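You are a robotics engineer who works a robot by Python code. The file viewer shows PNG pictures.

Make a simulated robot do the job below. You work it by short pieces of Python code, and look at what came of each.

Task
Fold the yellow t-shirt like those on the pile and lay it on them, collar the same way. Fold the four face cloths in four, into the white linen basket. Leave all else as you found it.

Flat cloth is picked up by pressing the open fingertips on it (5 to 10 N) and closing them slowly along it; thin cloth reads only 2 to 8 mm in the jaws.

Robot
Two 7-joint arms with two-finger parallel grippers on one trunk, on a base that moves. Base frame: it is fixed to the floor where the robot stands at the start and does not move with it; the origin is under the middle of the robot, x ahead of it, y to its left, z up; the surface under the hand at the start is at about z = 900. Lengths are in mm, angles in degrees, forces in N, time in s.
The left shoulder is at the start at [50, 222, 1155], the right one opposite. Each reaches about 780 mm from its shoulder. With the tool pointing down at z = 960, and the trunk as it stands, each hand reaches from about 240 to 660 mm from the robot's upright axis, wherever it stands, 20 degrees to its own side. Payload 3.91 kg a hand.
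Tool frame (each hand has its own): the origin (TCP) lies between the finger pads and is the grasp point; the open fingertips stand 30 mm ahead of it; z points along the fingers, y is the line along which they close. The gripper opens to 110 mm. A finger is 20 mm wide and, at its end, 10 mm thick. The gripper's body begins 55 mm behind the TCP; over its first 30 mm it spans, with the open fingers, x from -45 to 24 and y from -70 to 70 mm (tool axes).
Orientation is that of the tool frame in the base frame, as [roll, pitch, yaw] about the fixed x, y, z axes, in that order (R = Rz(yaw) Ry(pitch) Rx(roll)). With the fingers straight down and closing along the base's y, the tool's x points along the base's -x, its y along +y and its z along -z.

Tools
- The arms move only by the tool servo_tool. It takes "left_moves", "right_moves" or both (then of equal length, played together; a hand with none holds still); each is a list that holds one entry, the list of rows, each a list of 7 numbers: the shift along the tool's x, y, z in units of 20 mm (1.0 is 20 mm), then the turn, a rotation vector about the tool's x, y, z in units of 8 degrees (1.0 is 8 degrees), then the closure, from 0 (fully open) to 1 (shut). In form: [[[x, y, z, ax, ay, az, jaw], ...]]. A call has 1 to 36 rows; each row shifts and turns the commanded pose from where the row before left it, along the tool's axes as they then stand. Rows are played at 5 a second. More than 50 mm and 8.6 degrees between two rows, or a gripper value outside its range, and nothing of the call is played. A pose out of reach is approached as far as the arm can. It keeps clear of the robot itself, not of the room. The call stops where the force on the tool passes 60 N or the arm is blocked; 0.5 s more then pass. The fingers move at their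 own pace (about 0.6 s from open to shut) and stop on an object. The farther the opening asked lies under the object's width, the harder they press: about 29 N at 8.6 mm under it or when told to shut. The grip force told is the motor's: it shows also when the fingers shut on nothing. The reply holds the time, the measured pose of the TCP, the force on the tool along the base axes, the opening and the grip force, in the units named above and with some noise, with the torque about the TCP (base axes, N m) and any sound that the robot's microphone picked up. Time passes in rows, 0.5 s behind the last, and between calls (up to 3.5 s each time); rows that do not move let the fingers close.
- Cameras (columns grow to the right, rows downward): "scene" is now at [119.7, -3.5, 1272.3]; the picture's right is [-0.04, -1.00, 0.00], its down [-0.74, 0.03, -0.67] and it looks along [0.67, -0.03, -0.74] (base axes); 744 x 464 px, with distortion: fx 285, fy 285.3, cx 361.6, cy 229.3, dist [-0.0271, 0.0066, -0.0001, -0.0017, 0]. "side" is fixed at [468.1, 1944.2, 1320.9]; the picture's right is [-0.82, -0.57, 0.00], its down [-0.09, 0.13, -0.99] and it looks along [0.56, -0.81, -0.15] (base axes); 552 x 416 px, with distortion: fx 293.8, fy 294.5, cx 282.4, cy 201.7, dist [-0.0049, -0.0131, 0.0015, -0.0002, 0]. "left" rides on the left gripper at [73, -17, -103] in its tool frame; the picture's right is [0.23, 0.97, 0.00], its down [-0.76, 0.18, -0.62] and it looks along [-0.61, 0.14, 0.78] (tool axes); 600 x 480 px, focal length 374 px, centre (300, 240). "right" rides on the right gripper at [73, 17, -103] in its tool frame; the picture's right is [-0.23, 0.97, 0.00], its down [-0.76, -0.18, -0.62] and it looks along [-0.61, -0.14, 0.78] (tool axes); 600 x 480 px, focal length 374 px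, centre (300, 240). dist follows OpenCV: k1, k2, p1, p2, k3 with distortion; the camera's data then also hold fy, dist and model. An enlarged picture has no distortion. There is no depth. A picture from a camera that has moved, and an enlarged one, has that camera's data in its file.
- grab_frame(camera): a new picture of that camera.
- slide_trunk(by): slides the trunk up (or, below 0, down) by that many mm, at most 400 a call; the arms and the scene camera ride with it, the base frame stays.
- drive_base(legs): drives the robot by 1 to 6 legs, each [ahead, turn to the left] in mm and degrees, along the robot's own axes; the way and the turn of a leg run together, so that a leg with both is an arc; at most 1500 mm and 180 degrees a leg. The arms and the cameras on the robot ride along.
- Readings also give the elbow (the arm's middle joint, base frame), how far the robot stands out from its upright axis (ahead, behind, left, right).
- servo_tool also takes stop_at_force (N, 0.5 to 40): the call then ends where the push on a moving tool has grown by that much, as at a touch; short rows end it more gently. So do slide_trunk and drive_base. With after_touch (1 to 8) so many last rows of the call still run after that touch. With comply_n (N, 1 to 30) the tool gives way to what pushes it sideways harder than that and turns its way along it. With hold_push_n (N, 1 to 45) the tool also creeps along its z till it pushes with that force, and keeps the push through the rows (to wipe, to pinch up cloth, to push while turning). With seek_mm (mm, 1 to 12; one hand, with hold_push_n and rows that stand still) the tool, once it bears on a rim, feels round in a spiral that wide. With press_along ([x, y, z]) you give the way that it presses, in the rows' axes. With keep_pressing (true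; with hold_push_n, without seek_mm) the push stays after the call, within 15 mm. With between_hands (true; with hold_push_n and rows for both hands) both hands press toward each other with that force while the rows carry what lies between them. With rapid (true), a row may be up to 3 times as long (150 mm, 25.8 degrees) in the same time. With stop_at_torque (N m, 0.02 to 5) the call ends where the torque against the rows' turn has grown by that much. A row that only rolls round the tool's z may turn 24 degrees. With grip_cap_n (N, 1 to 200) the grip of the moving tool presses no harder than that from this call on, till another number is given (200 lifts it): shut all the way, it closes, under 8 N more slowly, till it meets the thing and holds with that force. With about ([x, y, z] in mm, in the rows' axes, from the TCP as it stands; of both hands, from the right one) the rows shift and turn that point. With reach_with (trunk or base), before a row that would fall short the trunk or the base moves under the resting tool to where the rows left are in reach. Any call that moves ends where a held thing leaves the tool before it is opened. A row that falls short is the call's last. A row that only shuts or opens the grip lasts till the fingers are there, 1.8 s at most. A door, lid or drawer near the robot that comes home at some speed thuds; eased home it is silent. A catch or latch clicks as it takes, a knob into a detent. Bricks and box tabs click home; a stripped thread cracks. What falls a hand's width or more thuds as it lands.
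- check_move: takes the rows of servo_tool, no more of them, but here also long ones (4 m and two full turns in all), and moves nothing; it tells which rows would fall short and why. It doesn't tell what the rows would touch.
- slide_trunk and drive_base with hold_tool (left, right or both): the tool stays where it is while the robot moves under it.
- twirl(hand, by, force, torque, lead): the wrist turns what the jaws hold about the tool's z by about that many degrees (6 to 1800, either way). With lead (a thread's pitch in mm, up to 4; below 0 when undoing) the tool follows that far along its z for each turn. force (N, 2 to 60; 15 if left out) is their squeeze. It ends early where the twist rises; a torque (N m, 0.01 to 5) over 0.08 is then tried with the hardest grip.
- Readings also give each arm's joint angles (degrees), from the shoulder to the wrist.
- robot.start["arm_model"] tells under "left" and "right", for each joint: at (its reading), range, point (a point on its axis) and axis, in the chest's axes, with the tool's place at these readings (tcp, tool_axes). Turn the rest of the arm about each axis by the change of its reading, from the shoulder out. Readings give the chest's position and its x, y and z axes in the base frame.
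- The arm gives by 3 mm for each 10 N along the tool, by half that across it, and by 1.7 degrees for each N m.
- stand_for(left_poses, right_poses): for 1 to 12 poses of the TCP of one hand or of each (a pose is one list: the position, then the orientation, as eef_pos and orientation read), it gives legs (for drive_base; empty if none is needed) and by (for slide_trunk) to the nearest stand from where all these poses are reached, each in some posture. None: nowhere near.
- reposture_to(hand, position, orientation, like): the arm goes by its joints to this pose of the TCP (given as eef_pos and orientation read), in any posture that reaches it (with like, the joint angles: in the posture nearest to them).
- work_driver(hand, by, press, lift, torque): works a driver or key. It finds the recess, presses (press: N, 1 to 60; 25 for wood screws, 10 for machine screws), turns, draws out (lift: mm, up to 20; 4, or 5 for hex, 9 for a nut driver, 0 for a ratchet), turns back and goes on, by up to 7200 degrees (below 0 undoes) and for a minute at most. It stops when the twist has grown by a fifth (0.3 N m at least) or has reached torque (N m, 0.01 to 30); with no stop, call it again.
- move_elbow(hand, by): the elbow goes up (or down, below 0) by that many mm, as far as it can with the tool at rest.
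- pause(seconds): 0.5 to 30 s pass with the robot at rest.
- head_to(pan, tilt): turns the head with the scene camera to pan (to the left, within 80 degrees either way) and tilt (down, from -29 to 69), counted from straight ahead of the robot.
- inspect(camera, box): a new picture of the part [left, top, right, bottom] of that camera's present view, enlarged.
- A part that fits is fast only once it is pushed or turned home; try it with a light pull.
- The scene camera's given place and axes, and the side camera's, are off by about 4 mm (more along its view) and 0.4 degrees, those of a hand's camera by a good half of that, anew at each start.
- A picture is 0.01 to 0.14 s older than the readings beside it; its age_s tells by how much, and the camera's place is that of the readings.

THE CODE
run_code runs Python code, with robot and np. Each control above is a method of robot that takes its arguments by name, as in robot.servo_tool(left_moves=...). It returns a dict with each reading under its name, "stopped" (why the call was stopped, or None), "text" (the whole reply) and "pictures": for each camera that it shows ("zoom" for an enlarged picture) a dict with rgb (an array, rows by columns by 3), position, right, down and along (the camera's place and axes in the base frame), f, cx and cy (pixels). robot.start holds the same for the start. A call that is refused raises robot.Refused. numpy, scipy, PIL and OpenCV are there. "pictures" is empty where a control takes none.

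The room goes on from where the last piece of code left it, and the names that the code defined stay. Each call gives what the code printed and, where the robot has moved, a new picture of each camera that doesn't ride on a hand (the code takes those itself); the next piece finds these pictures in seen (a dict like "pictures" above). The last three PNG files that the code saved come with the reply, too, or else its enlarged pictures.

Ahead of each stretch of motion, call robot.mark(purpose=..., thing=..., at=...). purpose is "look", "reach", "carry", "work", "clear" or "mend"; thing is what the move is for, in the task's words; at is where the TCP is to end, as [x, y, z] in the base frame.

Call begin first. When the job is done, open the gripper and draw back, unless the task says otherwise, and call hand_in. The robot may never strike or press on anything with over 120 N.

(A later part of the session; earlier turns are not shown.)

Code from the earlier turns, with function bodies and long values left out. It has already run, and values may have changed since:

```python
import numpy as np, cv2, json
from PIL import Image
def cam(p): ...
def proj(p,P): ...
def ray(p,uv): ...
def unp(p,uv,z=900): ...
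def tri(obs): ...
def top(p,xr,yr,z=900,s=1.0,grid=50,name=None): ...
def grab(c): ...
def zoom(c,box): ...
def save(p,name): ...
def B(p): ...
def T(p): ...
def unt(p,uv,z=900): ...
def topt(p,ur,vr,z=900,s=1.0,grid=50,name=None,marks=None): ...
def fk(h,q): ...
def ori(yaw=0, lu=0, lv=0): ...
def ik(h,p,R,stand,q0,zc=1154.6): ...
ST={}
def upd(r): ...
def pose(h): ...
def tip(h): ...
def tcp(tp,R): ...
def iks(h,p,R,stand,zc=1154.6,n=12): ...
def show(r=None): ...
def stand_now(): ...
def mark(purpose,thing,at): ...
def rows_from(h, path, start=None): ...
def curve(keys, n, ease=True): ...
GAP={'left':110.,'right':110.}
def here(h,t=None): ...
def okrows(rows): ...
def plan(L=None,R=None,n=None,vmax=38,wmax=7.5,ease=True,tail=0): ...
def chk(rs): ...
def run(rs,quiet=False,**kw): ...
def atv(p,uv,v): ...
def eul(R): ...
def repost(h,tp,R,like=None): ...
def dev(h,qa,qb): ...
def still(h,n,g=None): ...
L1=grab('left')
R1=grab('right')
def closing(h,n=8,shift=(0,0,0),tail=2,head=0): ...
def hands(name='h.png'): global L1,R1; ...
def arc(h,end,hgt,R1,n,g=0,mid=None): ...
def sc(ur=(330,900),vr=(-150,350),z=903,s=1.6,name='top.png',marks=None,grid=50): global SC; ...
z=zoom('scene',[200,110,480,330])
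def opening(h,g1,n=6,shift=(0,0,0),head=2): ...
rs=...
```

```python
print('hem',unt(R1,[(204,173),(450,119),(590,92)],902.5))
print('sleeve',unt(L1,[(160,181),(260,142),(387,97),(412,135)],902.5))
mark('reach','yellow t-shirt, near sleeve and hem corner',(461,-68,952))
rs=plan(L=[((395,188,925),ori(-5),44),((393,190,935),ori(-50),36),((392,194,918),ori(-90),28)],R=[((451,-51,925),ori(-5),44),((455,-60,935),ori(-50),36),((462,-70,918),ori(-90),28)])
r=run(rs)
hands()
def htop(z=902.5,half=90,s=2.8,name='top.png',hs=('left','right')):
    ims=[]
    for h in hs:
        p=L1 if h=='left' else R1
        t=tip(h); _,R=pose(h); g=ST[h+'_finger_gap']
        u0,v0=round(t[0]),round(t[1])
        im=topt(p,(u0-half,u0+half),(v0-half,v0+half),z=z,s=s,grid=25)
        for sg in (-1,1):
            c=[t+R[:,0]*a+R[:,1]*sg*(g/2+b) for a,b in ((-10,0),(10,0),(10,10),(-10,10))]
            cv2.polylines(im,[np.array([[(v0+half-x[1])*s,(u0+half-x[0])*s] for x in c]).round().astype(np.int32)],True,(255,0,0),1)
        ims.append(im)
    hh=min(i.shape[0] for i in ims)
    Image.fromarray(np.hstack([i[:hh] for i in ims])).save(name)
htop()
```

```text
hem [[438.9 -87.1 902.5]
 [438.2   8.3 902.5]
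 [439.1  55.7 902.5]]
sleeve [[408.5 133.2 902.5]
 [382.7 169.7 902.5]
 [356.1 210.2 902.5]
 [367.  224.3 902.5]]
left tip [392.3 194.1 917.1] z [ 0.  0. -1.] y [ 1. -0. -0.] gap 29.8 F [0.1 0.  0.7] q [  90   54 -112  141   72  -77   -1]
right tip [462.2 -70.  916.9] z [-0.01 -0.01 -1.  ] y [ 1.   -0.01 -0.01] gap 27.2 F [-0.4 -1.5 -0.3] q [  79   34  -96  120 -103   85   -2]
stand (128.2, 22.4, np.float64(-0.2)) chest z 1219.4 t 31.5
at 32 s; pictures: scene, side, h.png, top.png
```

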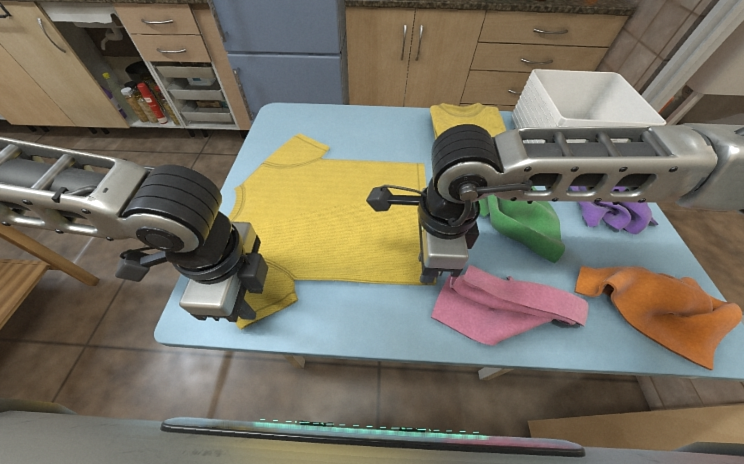

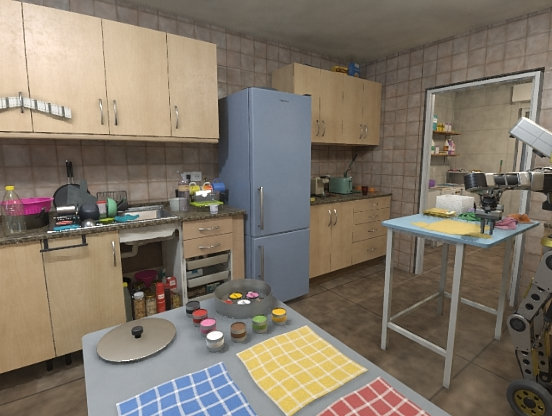

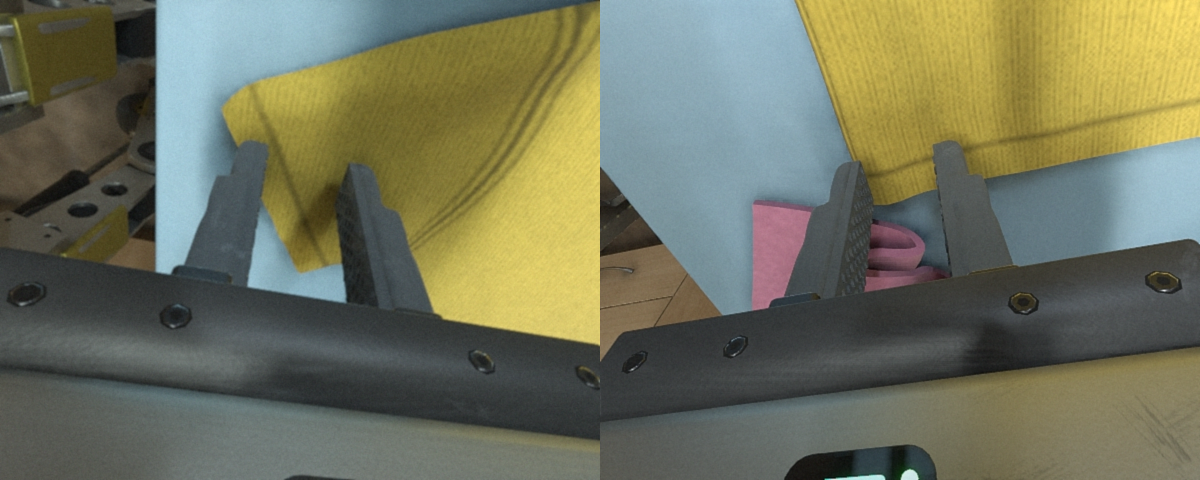

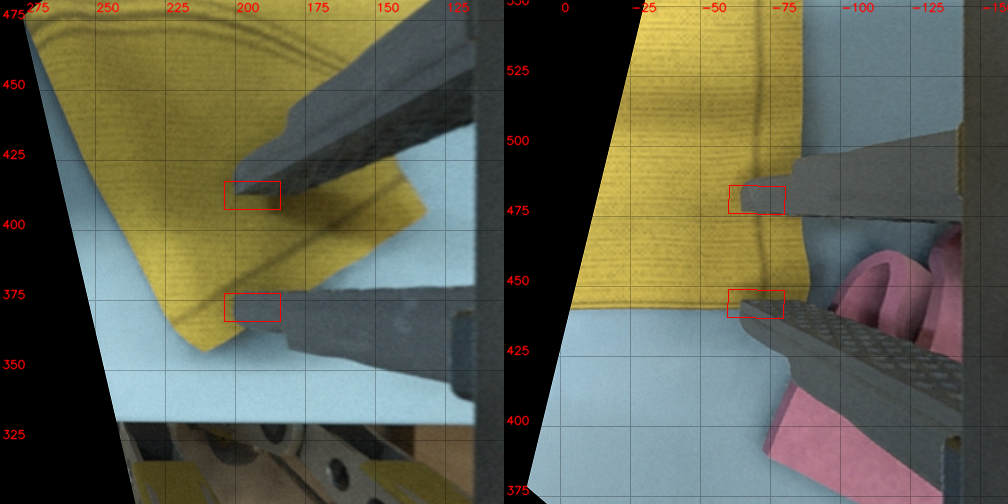

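```python
mark('work','yellow t-shirt, pinch near side',(474,-74,932))
run(plan(L=[((393,196,906),ori(-90),GAP['left'])],R=[((463,-74,906),ori(-90),GAP['right'])],n=2),quiet=True)
r=run({'left':closing('left',6,shift=(12,0,0),head=5),'right':closing('right',6,shift=(12,0,0),head=5)},hold_push_n=7)
hands()
```

```text
left tip [404.1 195.3 902.4] z [ 0. -0. -1.] y [1. 0. 0.] gap 2.2 F [-2.1 -1.   6.4] q [  88   54 -112  137   71  -75   -3]
right tip [474.5 -73.4 902.3] z [ 0.01  0.   -1.  ] y [1.   0.01 0.01] gap 4.8 F [-2.  -1.5  6.2] q [  78   35  -97  118 -106   83   -6]
stand (128.2, 22.4, np.float64(-0.2)) chest z 1219.5 t 35.4
at 35 s; pictures: scene, side, h.png
```

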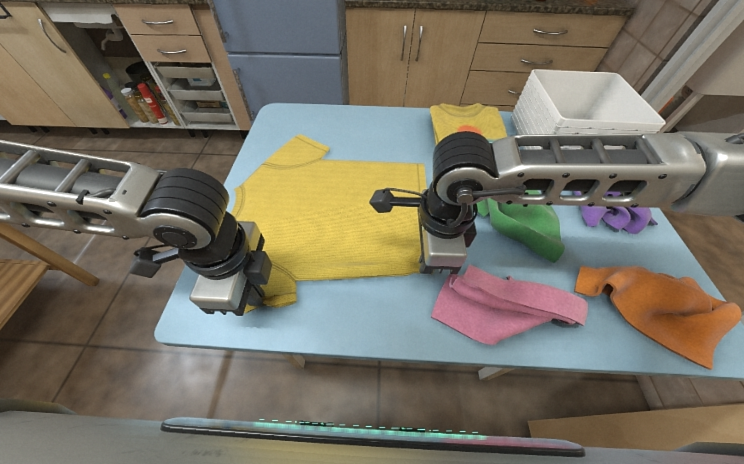

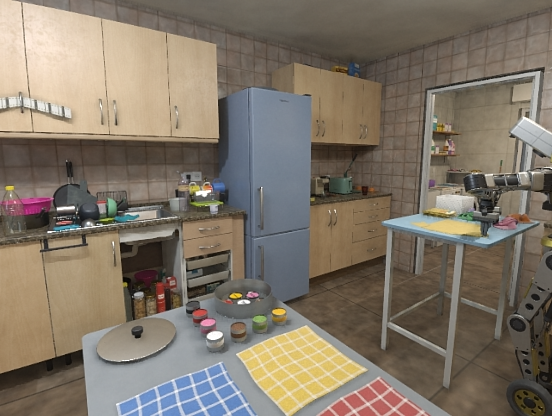

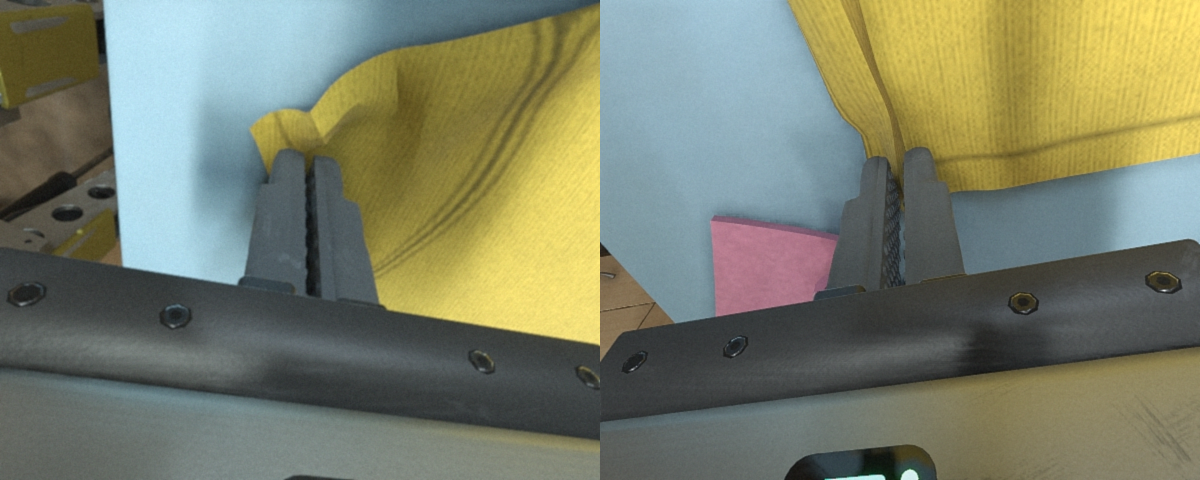

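```python
mark('work','yellow t-shirt, fold near side in',(557,-74,939))
rs={'left':arc('left',(604,195,924),78,ori(-90,-28),16),'right':arc('right',(538,-74,917),20,ori(-90,-40),16)}
c=chk(rs)
if 'every row' in c['text']:
    r=run(rs); hands(); z=zoom('scene',[200,110,480,330]); save(z,'a.png'); sc()
```

```text
16 rows: every row is in reach
left tip [604.5 195.3 921.8] z [-0.47  0.   -0.88] y [ 0.88 -0.   -0.47] gap 2.0 F [0.2 0.5 0.1] q [  84   21 -102   54  109  -99  -58]
right tip [538.3 -74.3 914. ] z [-0.65 -0.   -0.76] y [ 0.76 -0.   -0.65] gap 4.5 F [ 1.7 -1.5  0.1] q [ 75  13 -92  55 -72 108 -46]
stand (128.2, 22.4, np.float64(-0.2)) chest z 1219.6 t 39.0
at 39 s; pictures: scene, side, h.png, a.png, top.png
```

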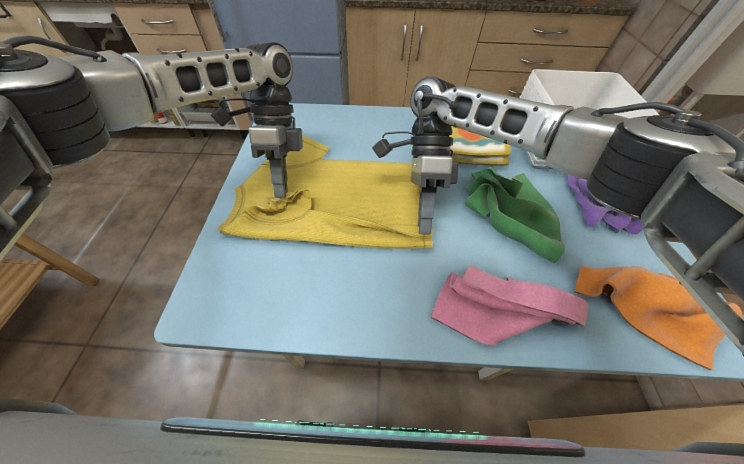

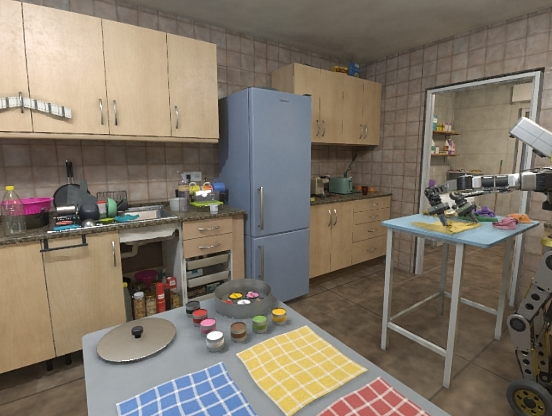

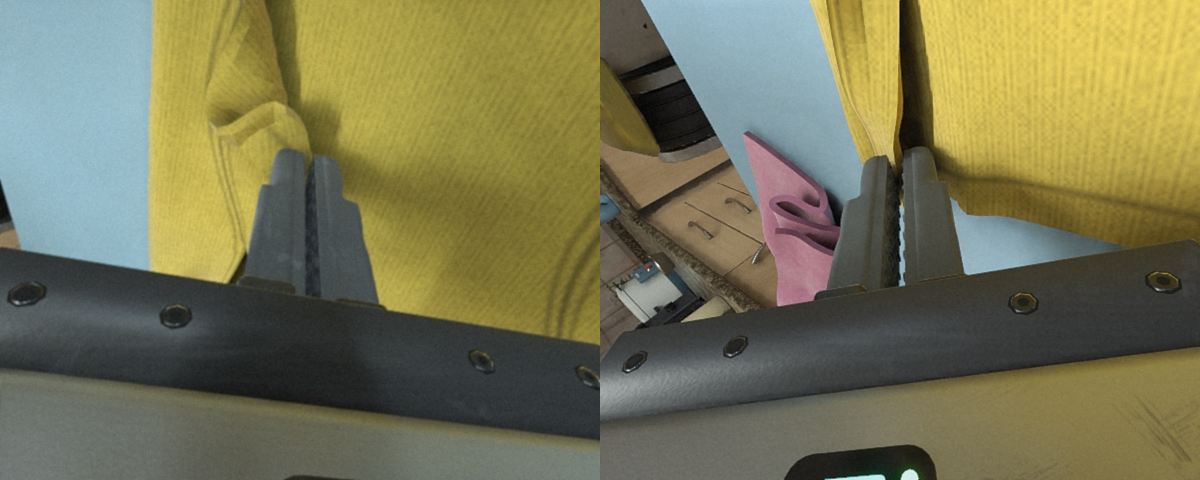

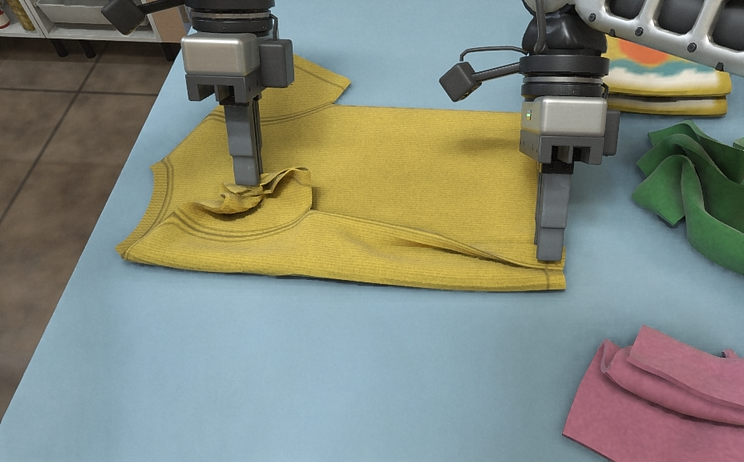

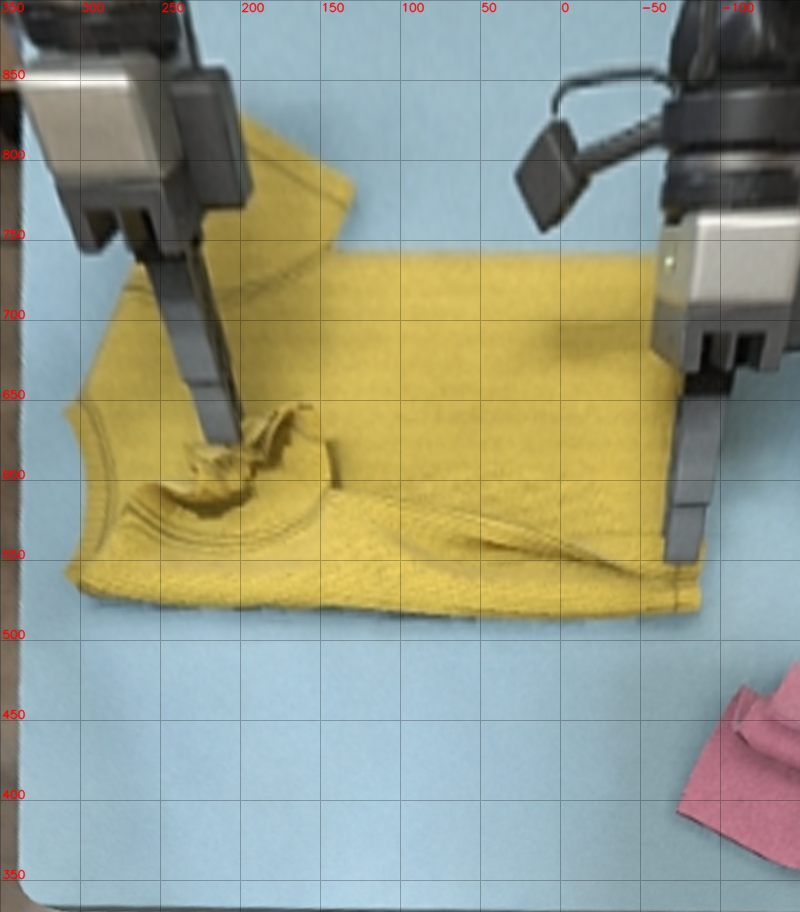

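```python
mark('clear','yellow t-shirt',(600,-74,990))
rs=plan(L=[((610,195,916),ori(-90,-28),0,1),((612,195,915),ori(-90,-28),14,2),((640,195,916),ori(-90,-20),16,4.5),((665,195,965),ori(-90,-5),28,7)],
        R=[((540,-74,914),ori(-90,-40),0,1),((543,-74,915),ori(-90,-40),14,2),((572,-74,915),ori(-90,-35),16,4.5),((600,-74,965),ori(-90,-15),28,7)],n=12,ease=False)
c=chk(rs)
if 'every row' in c['text']:
    r=run(rs); hands(); z=zoom('scene',[200,110,480,330]); save(z,'a.png'); sc()
```

```text
12 rows: every row is in reach
left tip [665.2 195.8 965.2] z [-0.09  0.   -1.  ] y [ 1.    0.   -0.09] gap 28.0 F [-0.4 -0.4  0.6] q [  93   27 -103   67  100  -84  -51]
right tip [600.1 -74.2 965.5] z [-0.26  0.   -0.97] y [ 0.97  0.   -0.26] gap 28.0 F [-0.3 -0.7 -1.2] q [ 85  20 -90  72 -82  96 -38]
stand (128.2, 22.4, np.float64(-0.2)) chest z 1219.6 t 42.1
at 42 s; pictures: scene, side, h.png, a.png, top.png
```

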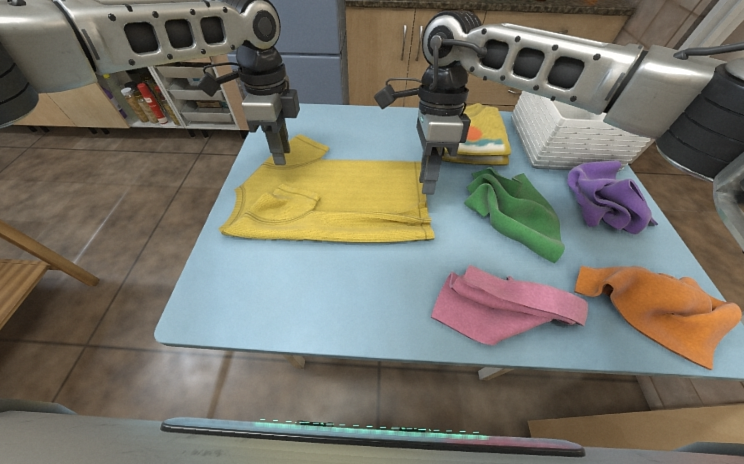

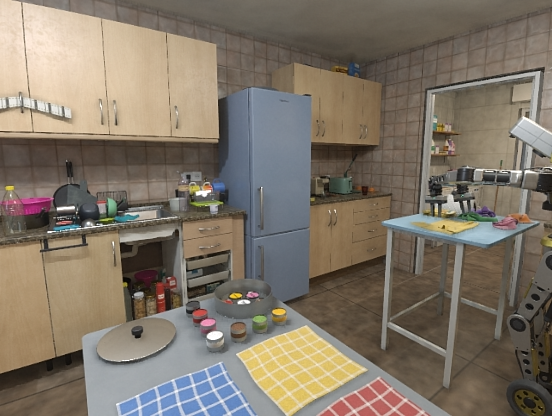

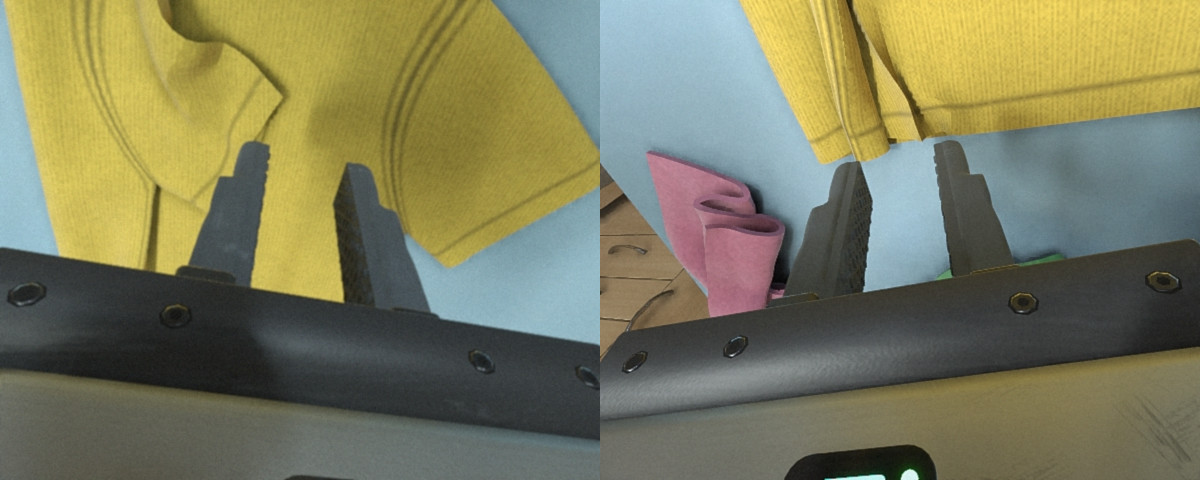

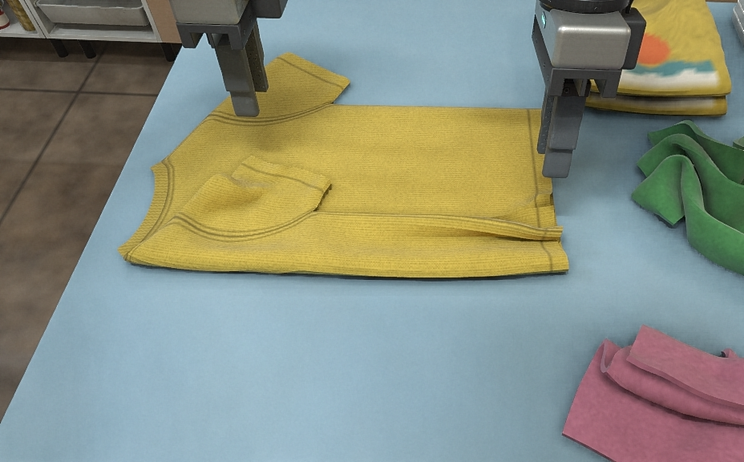

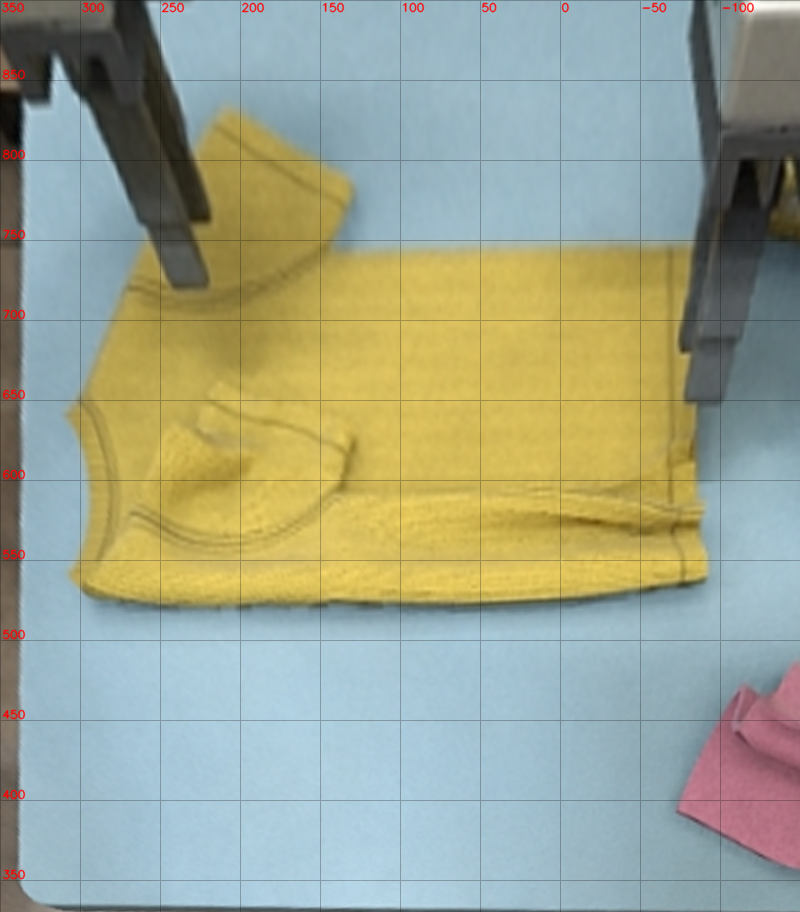

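```python
print('L: cuff corner, armpit',unt(L1,[(451,267),(410,235),(599,190)],902.5))
a=topt(L1,(500,850),(100,330),z=903,s=2.2,grid=25); b=topt(R1,(480,830),(-130,100),z=903,s=2.2,grid=25)
Image.fromarray(np.hstack([a,b])).save('top.png')
for su in (180,200,215):
    stand=(su,22,0)
    for h,tp,ls in (('left',(803,196,902),(0,5,10)),('right',(722,-72,902),(0,)),('left',(580,196,922),(20,30,40)),('right',(650,-72,917),(40,))):
        for l in ls:
            R=ori(-90,l); q,e,a=ik(h,tcp(tp,R),R,stand,ST[h+'_joint angles'],1219); print(su,h,tp,l,np.round(q),round(e,1))
```

```text
L: cuff corner, armpit [[780.5 127.3 902.5]
 [744.2 144.1 902.5]
 [830.2 203.1 902.5]]
180 left (803, 196, 902) 0 [  83.    5. -103.   21.  100.  -78.  -74.] 0.0
180 left (803, 196, 902) 5 [  85.   14. -104.   40.   96.  -72.  -64.] 0.0
180 left (803, 196, 902) 10 [  86.   19. -105.   51.   92.  -66.  -57.] 0.0
180 right (722, -72, 902) 0 [ 81.  17. -94.  64. -95.  80. -42.] 0.0
180 left (580, 196, 922) 20 [  84.   52. -103.  128.   55.  -75.   -7.] 0.0
180 left (580, 196, 922) 30 [  78.   54. -103.  134.   38.  -77.   -1.] 0.0
180 left (580, 196, 922) 40 [  72.   55. -104.  138.   20.  -80.    5.] 0.0
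180 right (650, -72, 917) 40 [  70.   35.  -96.  118. -153.   82.    2.] 0.0
200 left (803, 196, 902) 0 [  85.   14. -104.   40.   98.  -76.  -64.] 0.0
200 left (803, 196, 902) 5 [  86.   19. -105.   52.   94.  -71.  -58.] 0.0
200 left (803, 196, 902) 10 [  87.   23. -106.   60.   90.  -66.  -51.] 0.0
200 right (722, -72, 902) 0 [ 81.  20. -94.  72. -96.  80. -38.] 0.0
200 left (580, 196, 922) 20 [  83.   53. -104.  132.   53.  -76.   -5.] 0.0
200 left (580, 196, 922) 30 [  77.   55. -103.  138.   36.  -79.    2.] 0.0
200 left (580, 196, 922) 40 [  71.   55. -106.  141.   18.  -82.    7.] 0.1
200 right (650, -72, 917) 40 [  69.   35.  -97.  122. -155.   84.    4.] 0.0
215 left (803, 196, 902) 0 [  86.   19. -104.   49.   97.  -75.  -60.] 0.0
215 left (803, 196, 902) 5 [  87.   23. -105.   59.   93.  -70.  -53.] 0.0
215 left (803, 196, 902) 10 [  87.   26. -106.   66.   88.  -66.  -48.] 0.0
215 right (722, -72, 902) 0 [ 81.  22. -94.  77. -97.  80. -35.] 0.0
215 left (580, 196, 922) 20 [  82.   54. -104.  135.   52.  -78.   -3.] 0.0
215 left (580, 196, 922) 30 [  76.   55. -104.  140.   34.  -81.    3.] 0.0
215 left (580, 196, 922) 40 [  78.   52. -115.  141.   19.  -83.   13.] 10.5
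215 right (650, -72, 917) 40 [  69.   36.  -98.  125. -156.   87.    5.] 0.0
at 42 s; pictures: top.png
```

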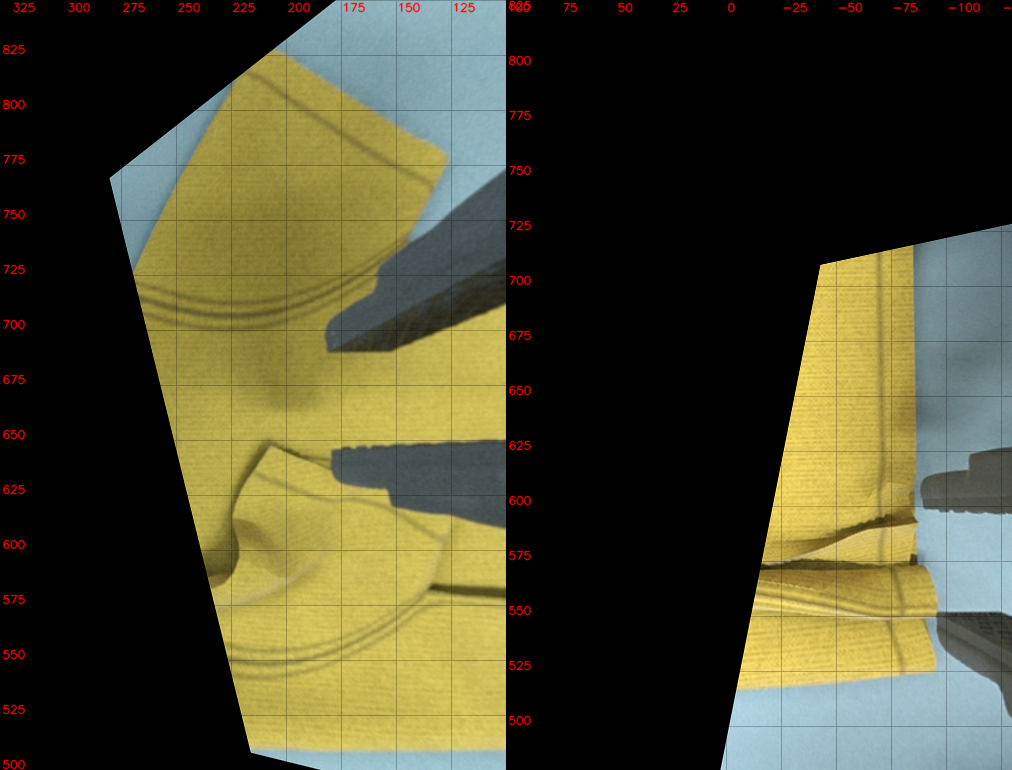

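```python
mark('reach','yellow t-shirt, far sleeve and hem corner',(800,196,948))
r=robot.drive_base(legs=[[65,0]]); show(r)
rs=plan(L=[((785,196,945),ori(-90,0),28),((800,196,918),ori(-90,0),28)],R=[((708,-73,945),ori(-90,-3),28),((720,-72,918),ori(-90,0),28)],n=6)
c=chk(rs)
if 'every row' in c['text']:
    r=run(rs); hands(); htop()
```

```text
left tip [728.8 196.4 965.5] z [-0.09  0.   -1.  ] y [ 1.    0.01 -0.09] gap 28.0 F [-0.9  0.5  0.4] q [  93   27 -103   67  100  -84  -51]
right tip [664.2 -73.4 965.5] z [-0.26  0.   -0.97] y [ 0.97  0.   -0.26] gap 28.0 F [-0.4 -0.7  0.3] q [ 85  20 -90  72 -82  96 -38]
stand (195.9, 20.8, np.float64(-0.1)) chest z 1219.7 t 43.5
6 rows: every row is in reach
left tip [800.3 195.4 917.9] z [-0. -0. -1.] y [ 1. -0. -0.] gap 28.0 F [-0.   0.3  1. ] q [  85   14 -101   38   97  -79  -66]
right tip [720.4 -71.9 917.5] z [ 0.  0. -1.] y [1. 0. 0.] gap 28.0 F [-0.4 -0.7  0.1] q [ 82  19 -93  70 -95  82 -39]
stand (196.2, 20.8, np.float64(-0.1)) chest z 1219.9 t 45.2
at 45 s; pictures: scene, side, h.png, top.png
```

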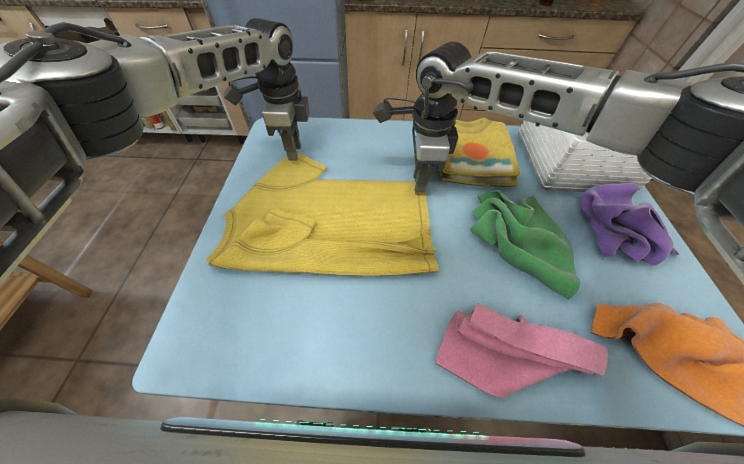

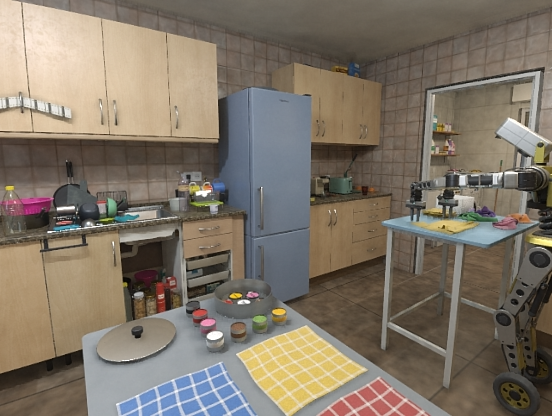

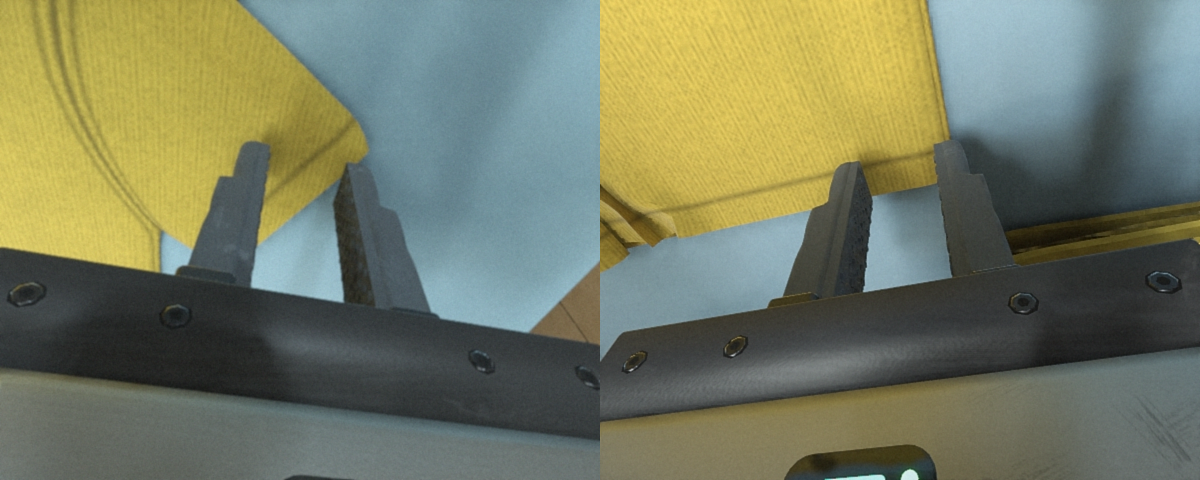

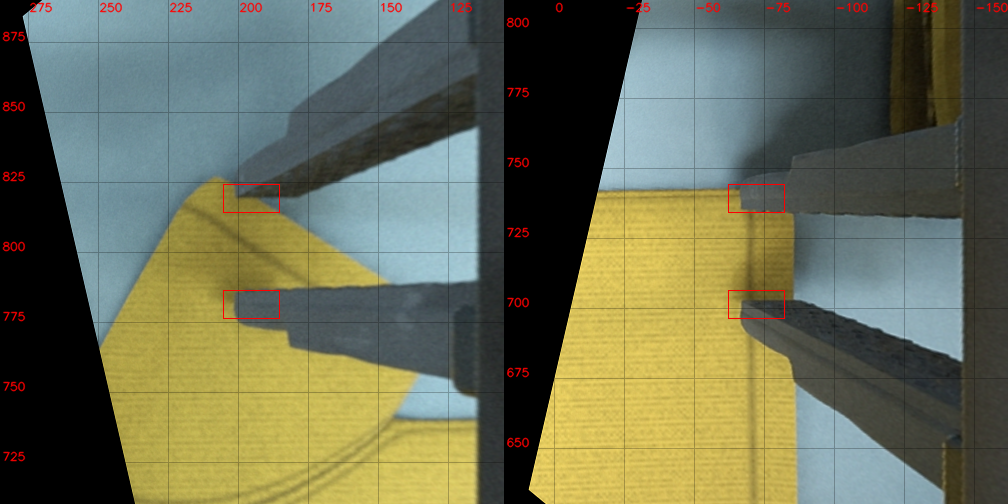

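```python
mark('work','yellow t-shirt, pinch far side',(708,-72,932))
run(plan(L=[((798,200,906),ori(-90),GAP['left'])],R=[((720,-72,906),ori(-90),GAP['right'])],n=2),quiet=True)
r=run({'left':closing('left',6,shift=(-12,0,0),head=5),'right':closing('right',6,shift=(-12,0,0),head=5)},hold_push_n=7)
hands('h0.png')
if ST['left_finger_gap']>1 and ST['right_finger_gap']>1:
    mark('work','yellow t-shirt, fold far side in',(626,-72,942))
    rs={'left':arc('left',(566,198,930),84,ori(-90,30),16),'right':arc('right',(646,-72,919),18,ori(-90,40),16)}
    c=chk(rs)
    if 'every row' in c['text']:
        r=run(rs); hands(); sc()
```

```text
left tip [787.8 200.3 902.2] z [ 0.01 -0.   -1.  ] y [1.   0.01 0.01] gap 0.0 F [1.1 0.6 7.8] q [  84   18 -101   47   95  -76  -61]
right tip [708.9 -71.5 902.5] z [ 0.01  0.   -1.  ] y [ 1.   -0.    0.01] gap 5.5 F [3.4 0.1 6.4] q [ 81  21 -94  73 -96  80 -36]
stand (196.2, 20.9, np.float64(-0.1)) chest z 1219.7 t 48.7
at 49 s; pictures: scene, side, h0.png
```

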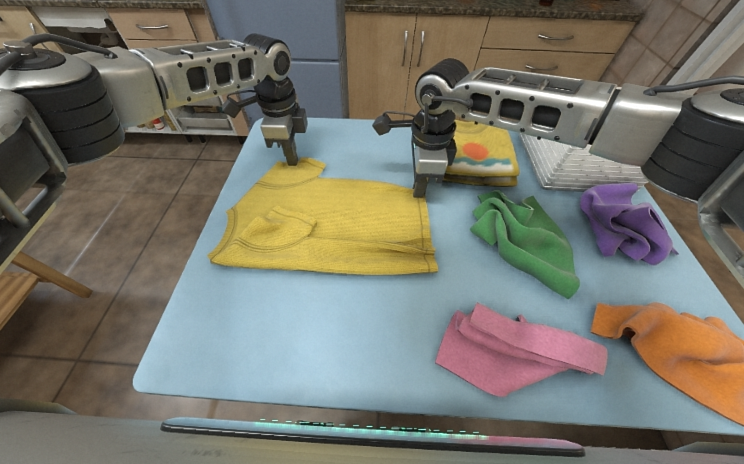

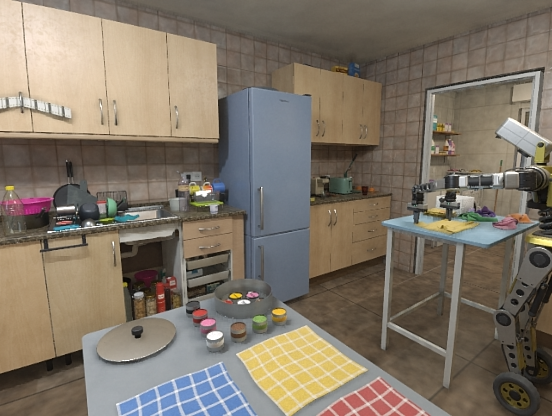

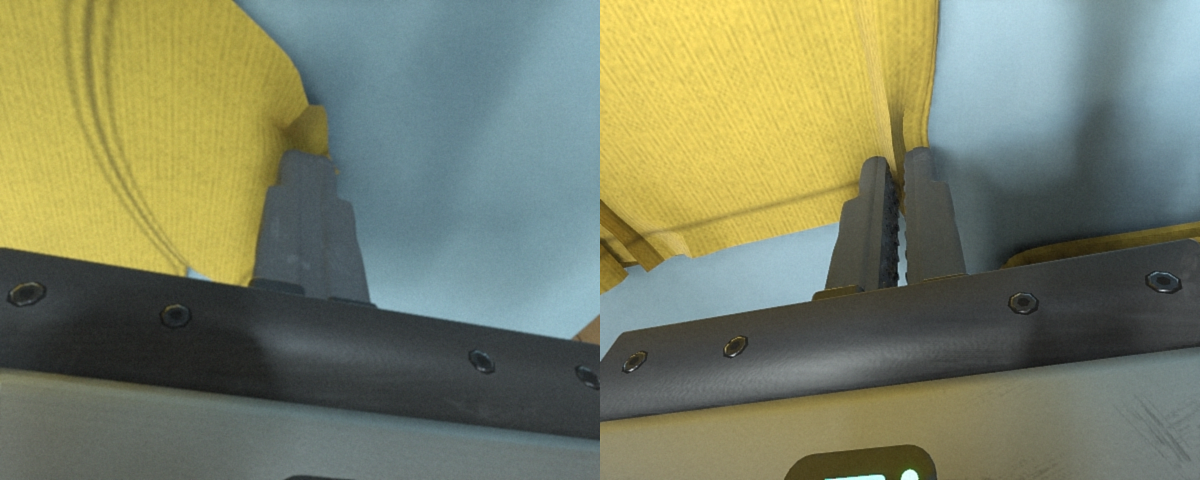

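```python
z=zoom('left',[220,70,400,214]); save(z,'a.png')
z=zoom('scene',[240,130,340,195]); save(z,'b.png')
print(ST['left_finger_force'])
```

```text
22.4
at 49 s; pictures: a.png, b.png
```

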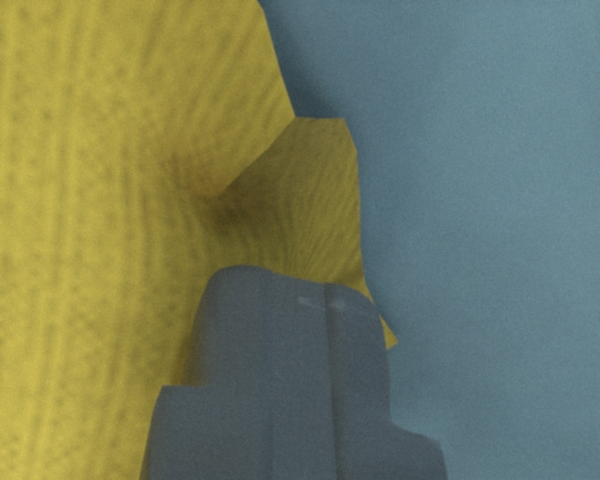

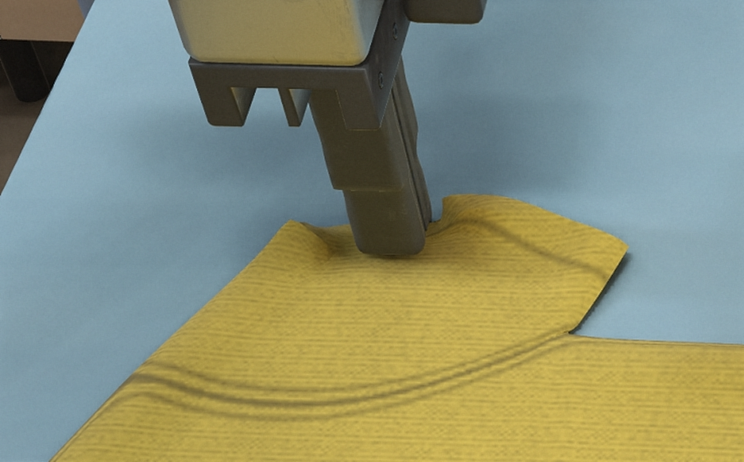

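```python
mark('mend','yellow t-shirt, far sleeve',(790,197,932))
r=run({'left':opening('left',28,n=4,shift=(11,0,0),head=0)},hold_push_n=4,quiet=True)
r=run(plan(L=[((798,200,912),ori(-90),28,1),((790,196,912),ori(-90),42,2.5)],n=4,ease=False))
hands(); htop(hs=('left',))
```

```text
left tip [789.7 196.5 910.3] z [-0.  0. -1.] y [ 1. -0. -0.] gap 41.8 F [-0.4 -0.   0.2] q [  85   17 -100   45   95  -78  -62]
right tip [708.7 -71.5 902.5] z [ 0.  0. -1.] y [ 1. -0.  0.] gap 5.5 F [2.7 0.1 6.8] q [ 81  21 -94  73 -96  80 -36]
stand (196.2, 20.8, np.float64(-0.1)) chest z 1219.7 t 51.0
at 51 s; pictures: scene, side, h.png, top.png
```

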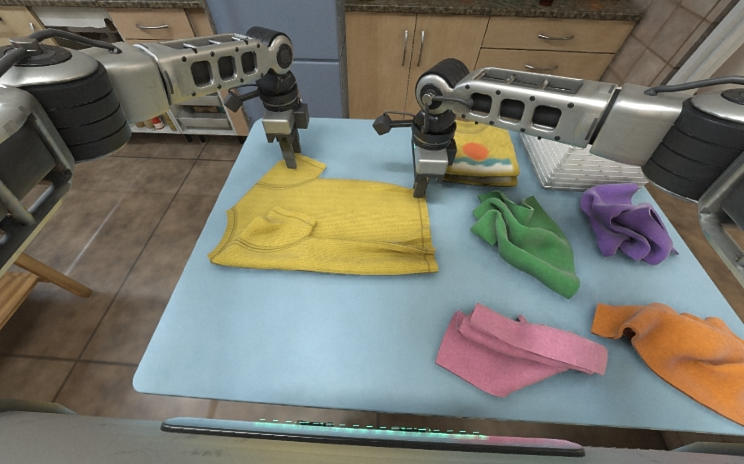

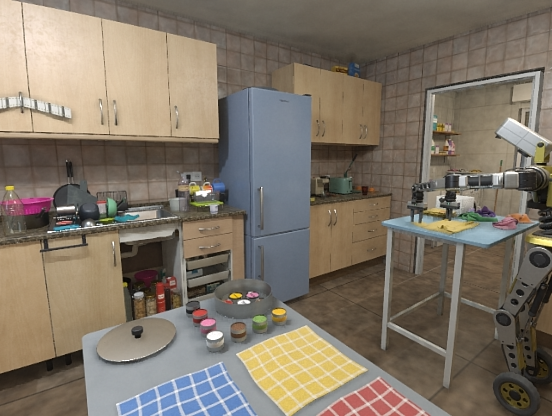

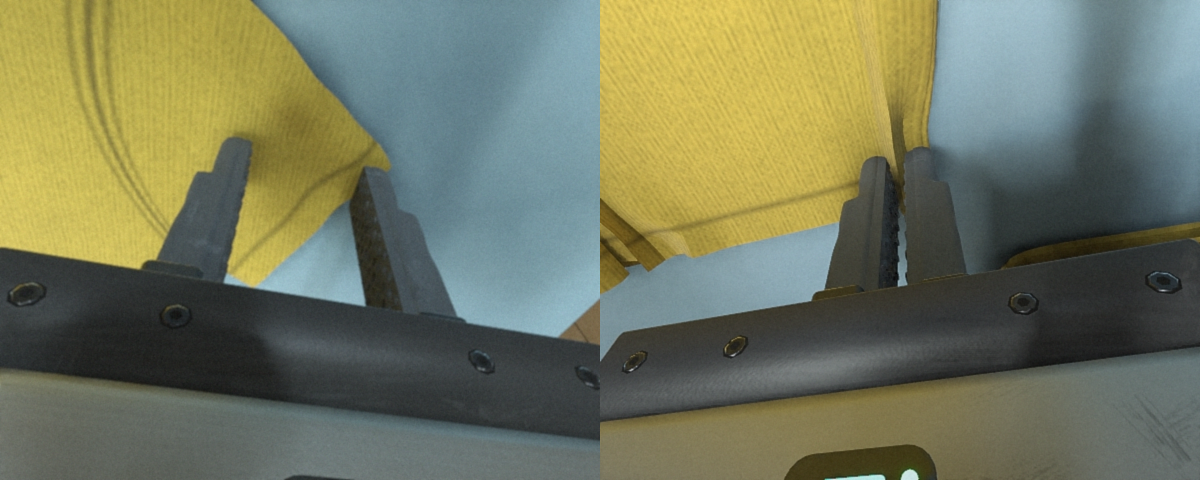

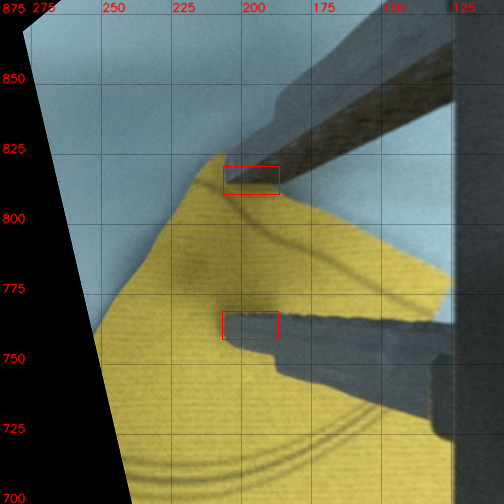

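```python
run(plan(L=[((785,196,906),ori(-90),GAP['left'])],n=1),quiet=True)
r=run({'left':closing('left',8,shift=(-17,0,0),head=4)},hold_push_n=7)
print(ST['left_finger_force'])
hands('h0.png')
```

```text
left tip [770.1 195.1 902.3] z [ 0.01 -0.   -1.  ] y [ 1.   -0.    0.01] gap 2.5 F [1.2 0.1 6.6] q [  84   22 -100   55   93  -76  -56]
right tip [708.6 -71.6 902.5] z [ 0.01  0.   -1.  ] y [ 1.   -0.    0.01] gap 5.5 F [3.1 0.3 6.6] q [ 81  21 -94  73 -96  80 -36]
stand (196.2, 20.8, np.float64(-0.1)) chest z 1219.8 t 54.8
26.9
at 55 s; pictures: scene, side, h0.png
```

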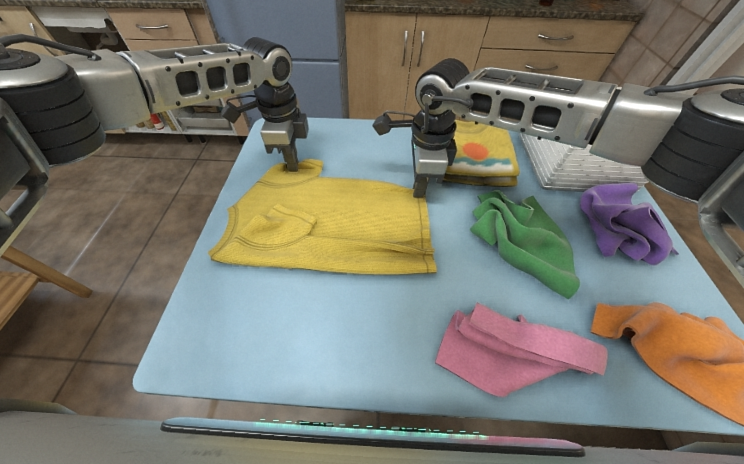

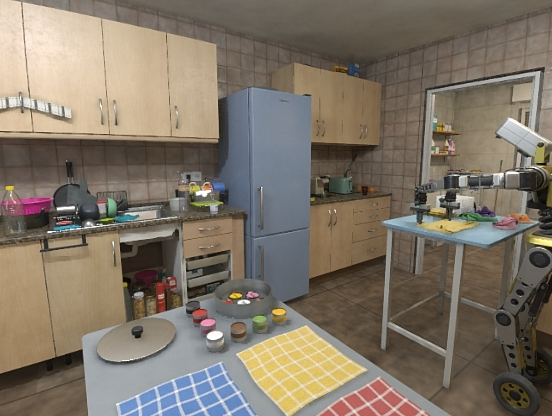

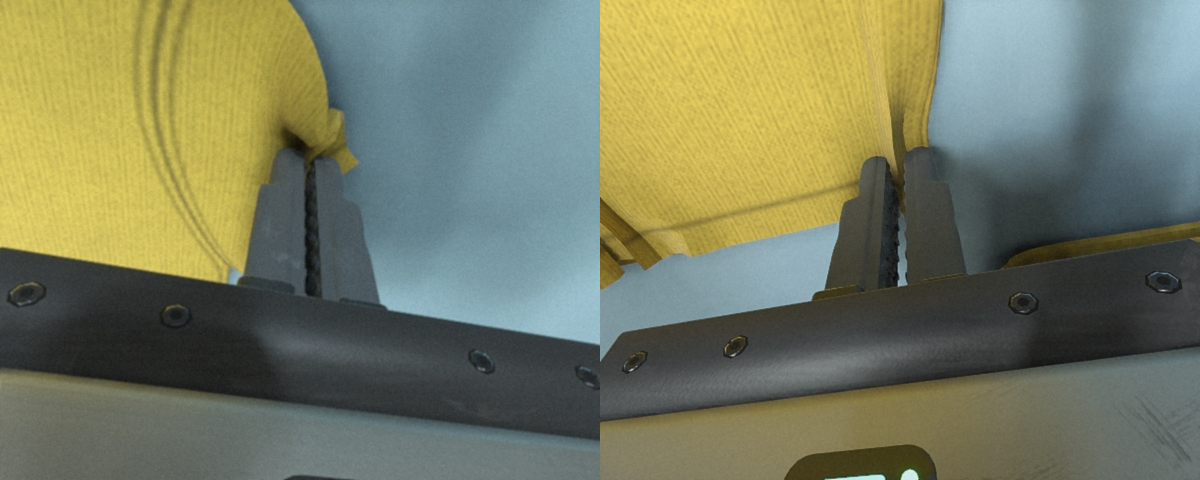

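```python
mark('work','yellow t-shirt, fold far side in',(626,-72,942))
rs={'left':arc('left',(588,195,928),68,ori(-90,30),16),'right':arc('right',(648,-72,919),18,ori(-90,40),16)}
c=chk(rs)
if 'every row' in c['text']:
    r=run(rs); hands(); z=zoom('scene',[190,140,490,330]); save(z,'a.png'); sc()
```

```text
16 rows: every row is in reach
left tip [586.5 194.7 926. ] z [ 0.49  0.01 -0.87] y [ 0.87 -0.    0.49] gap 2.5 F [-0.5 -0.4  1.5] q [  87   52 -112  135   40  -75    4]
right tip [647.5 -72.1 915.2] z [ 0.64 -0.   -0.77] y [0.77 0.   0.64] gap 5.5 F [0.3 0.1 1.7] q [  78   34 -106  121 -151   80   10]
stand (196.2, 20.8, np.float64(-0.1)) chest z 1220.0 t 58.5
at 59 s; pictures: scene, side, h.png, a.png, top.png
```

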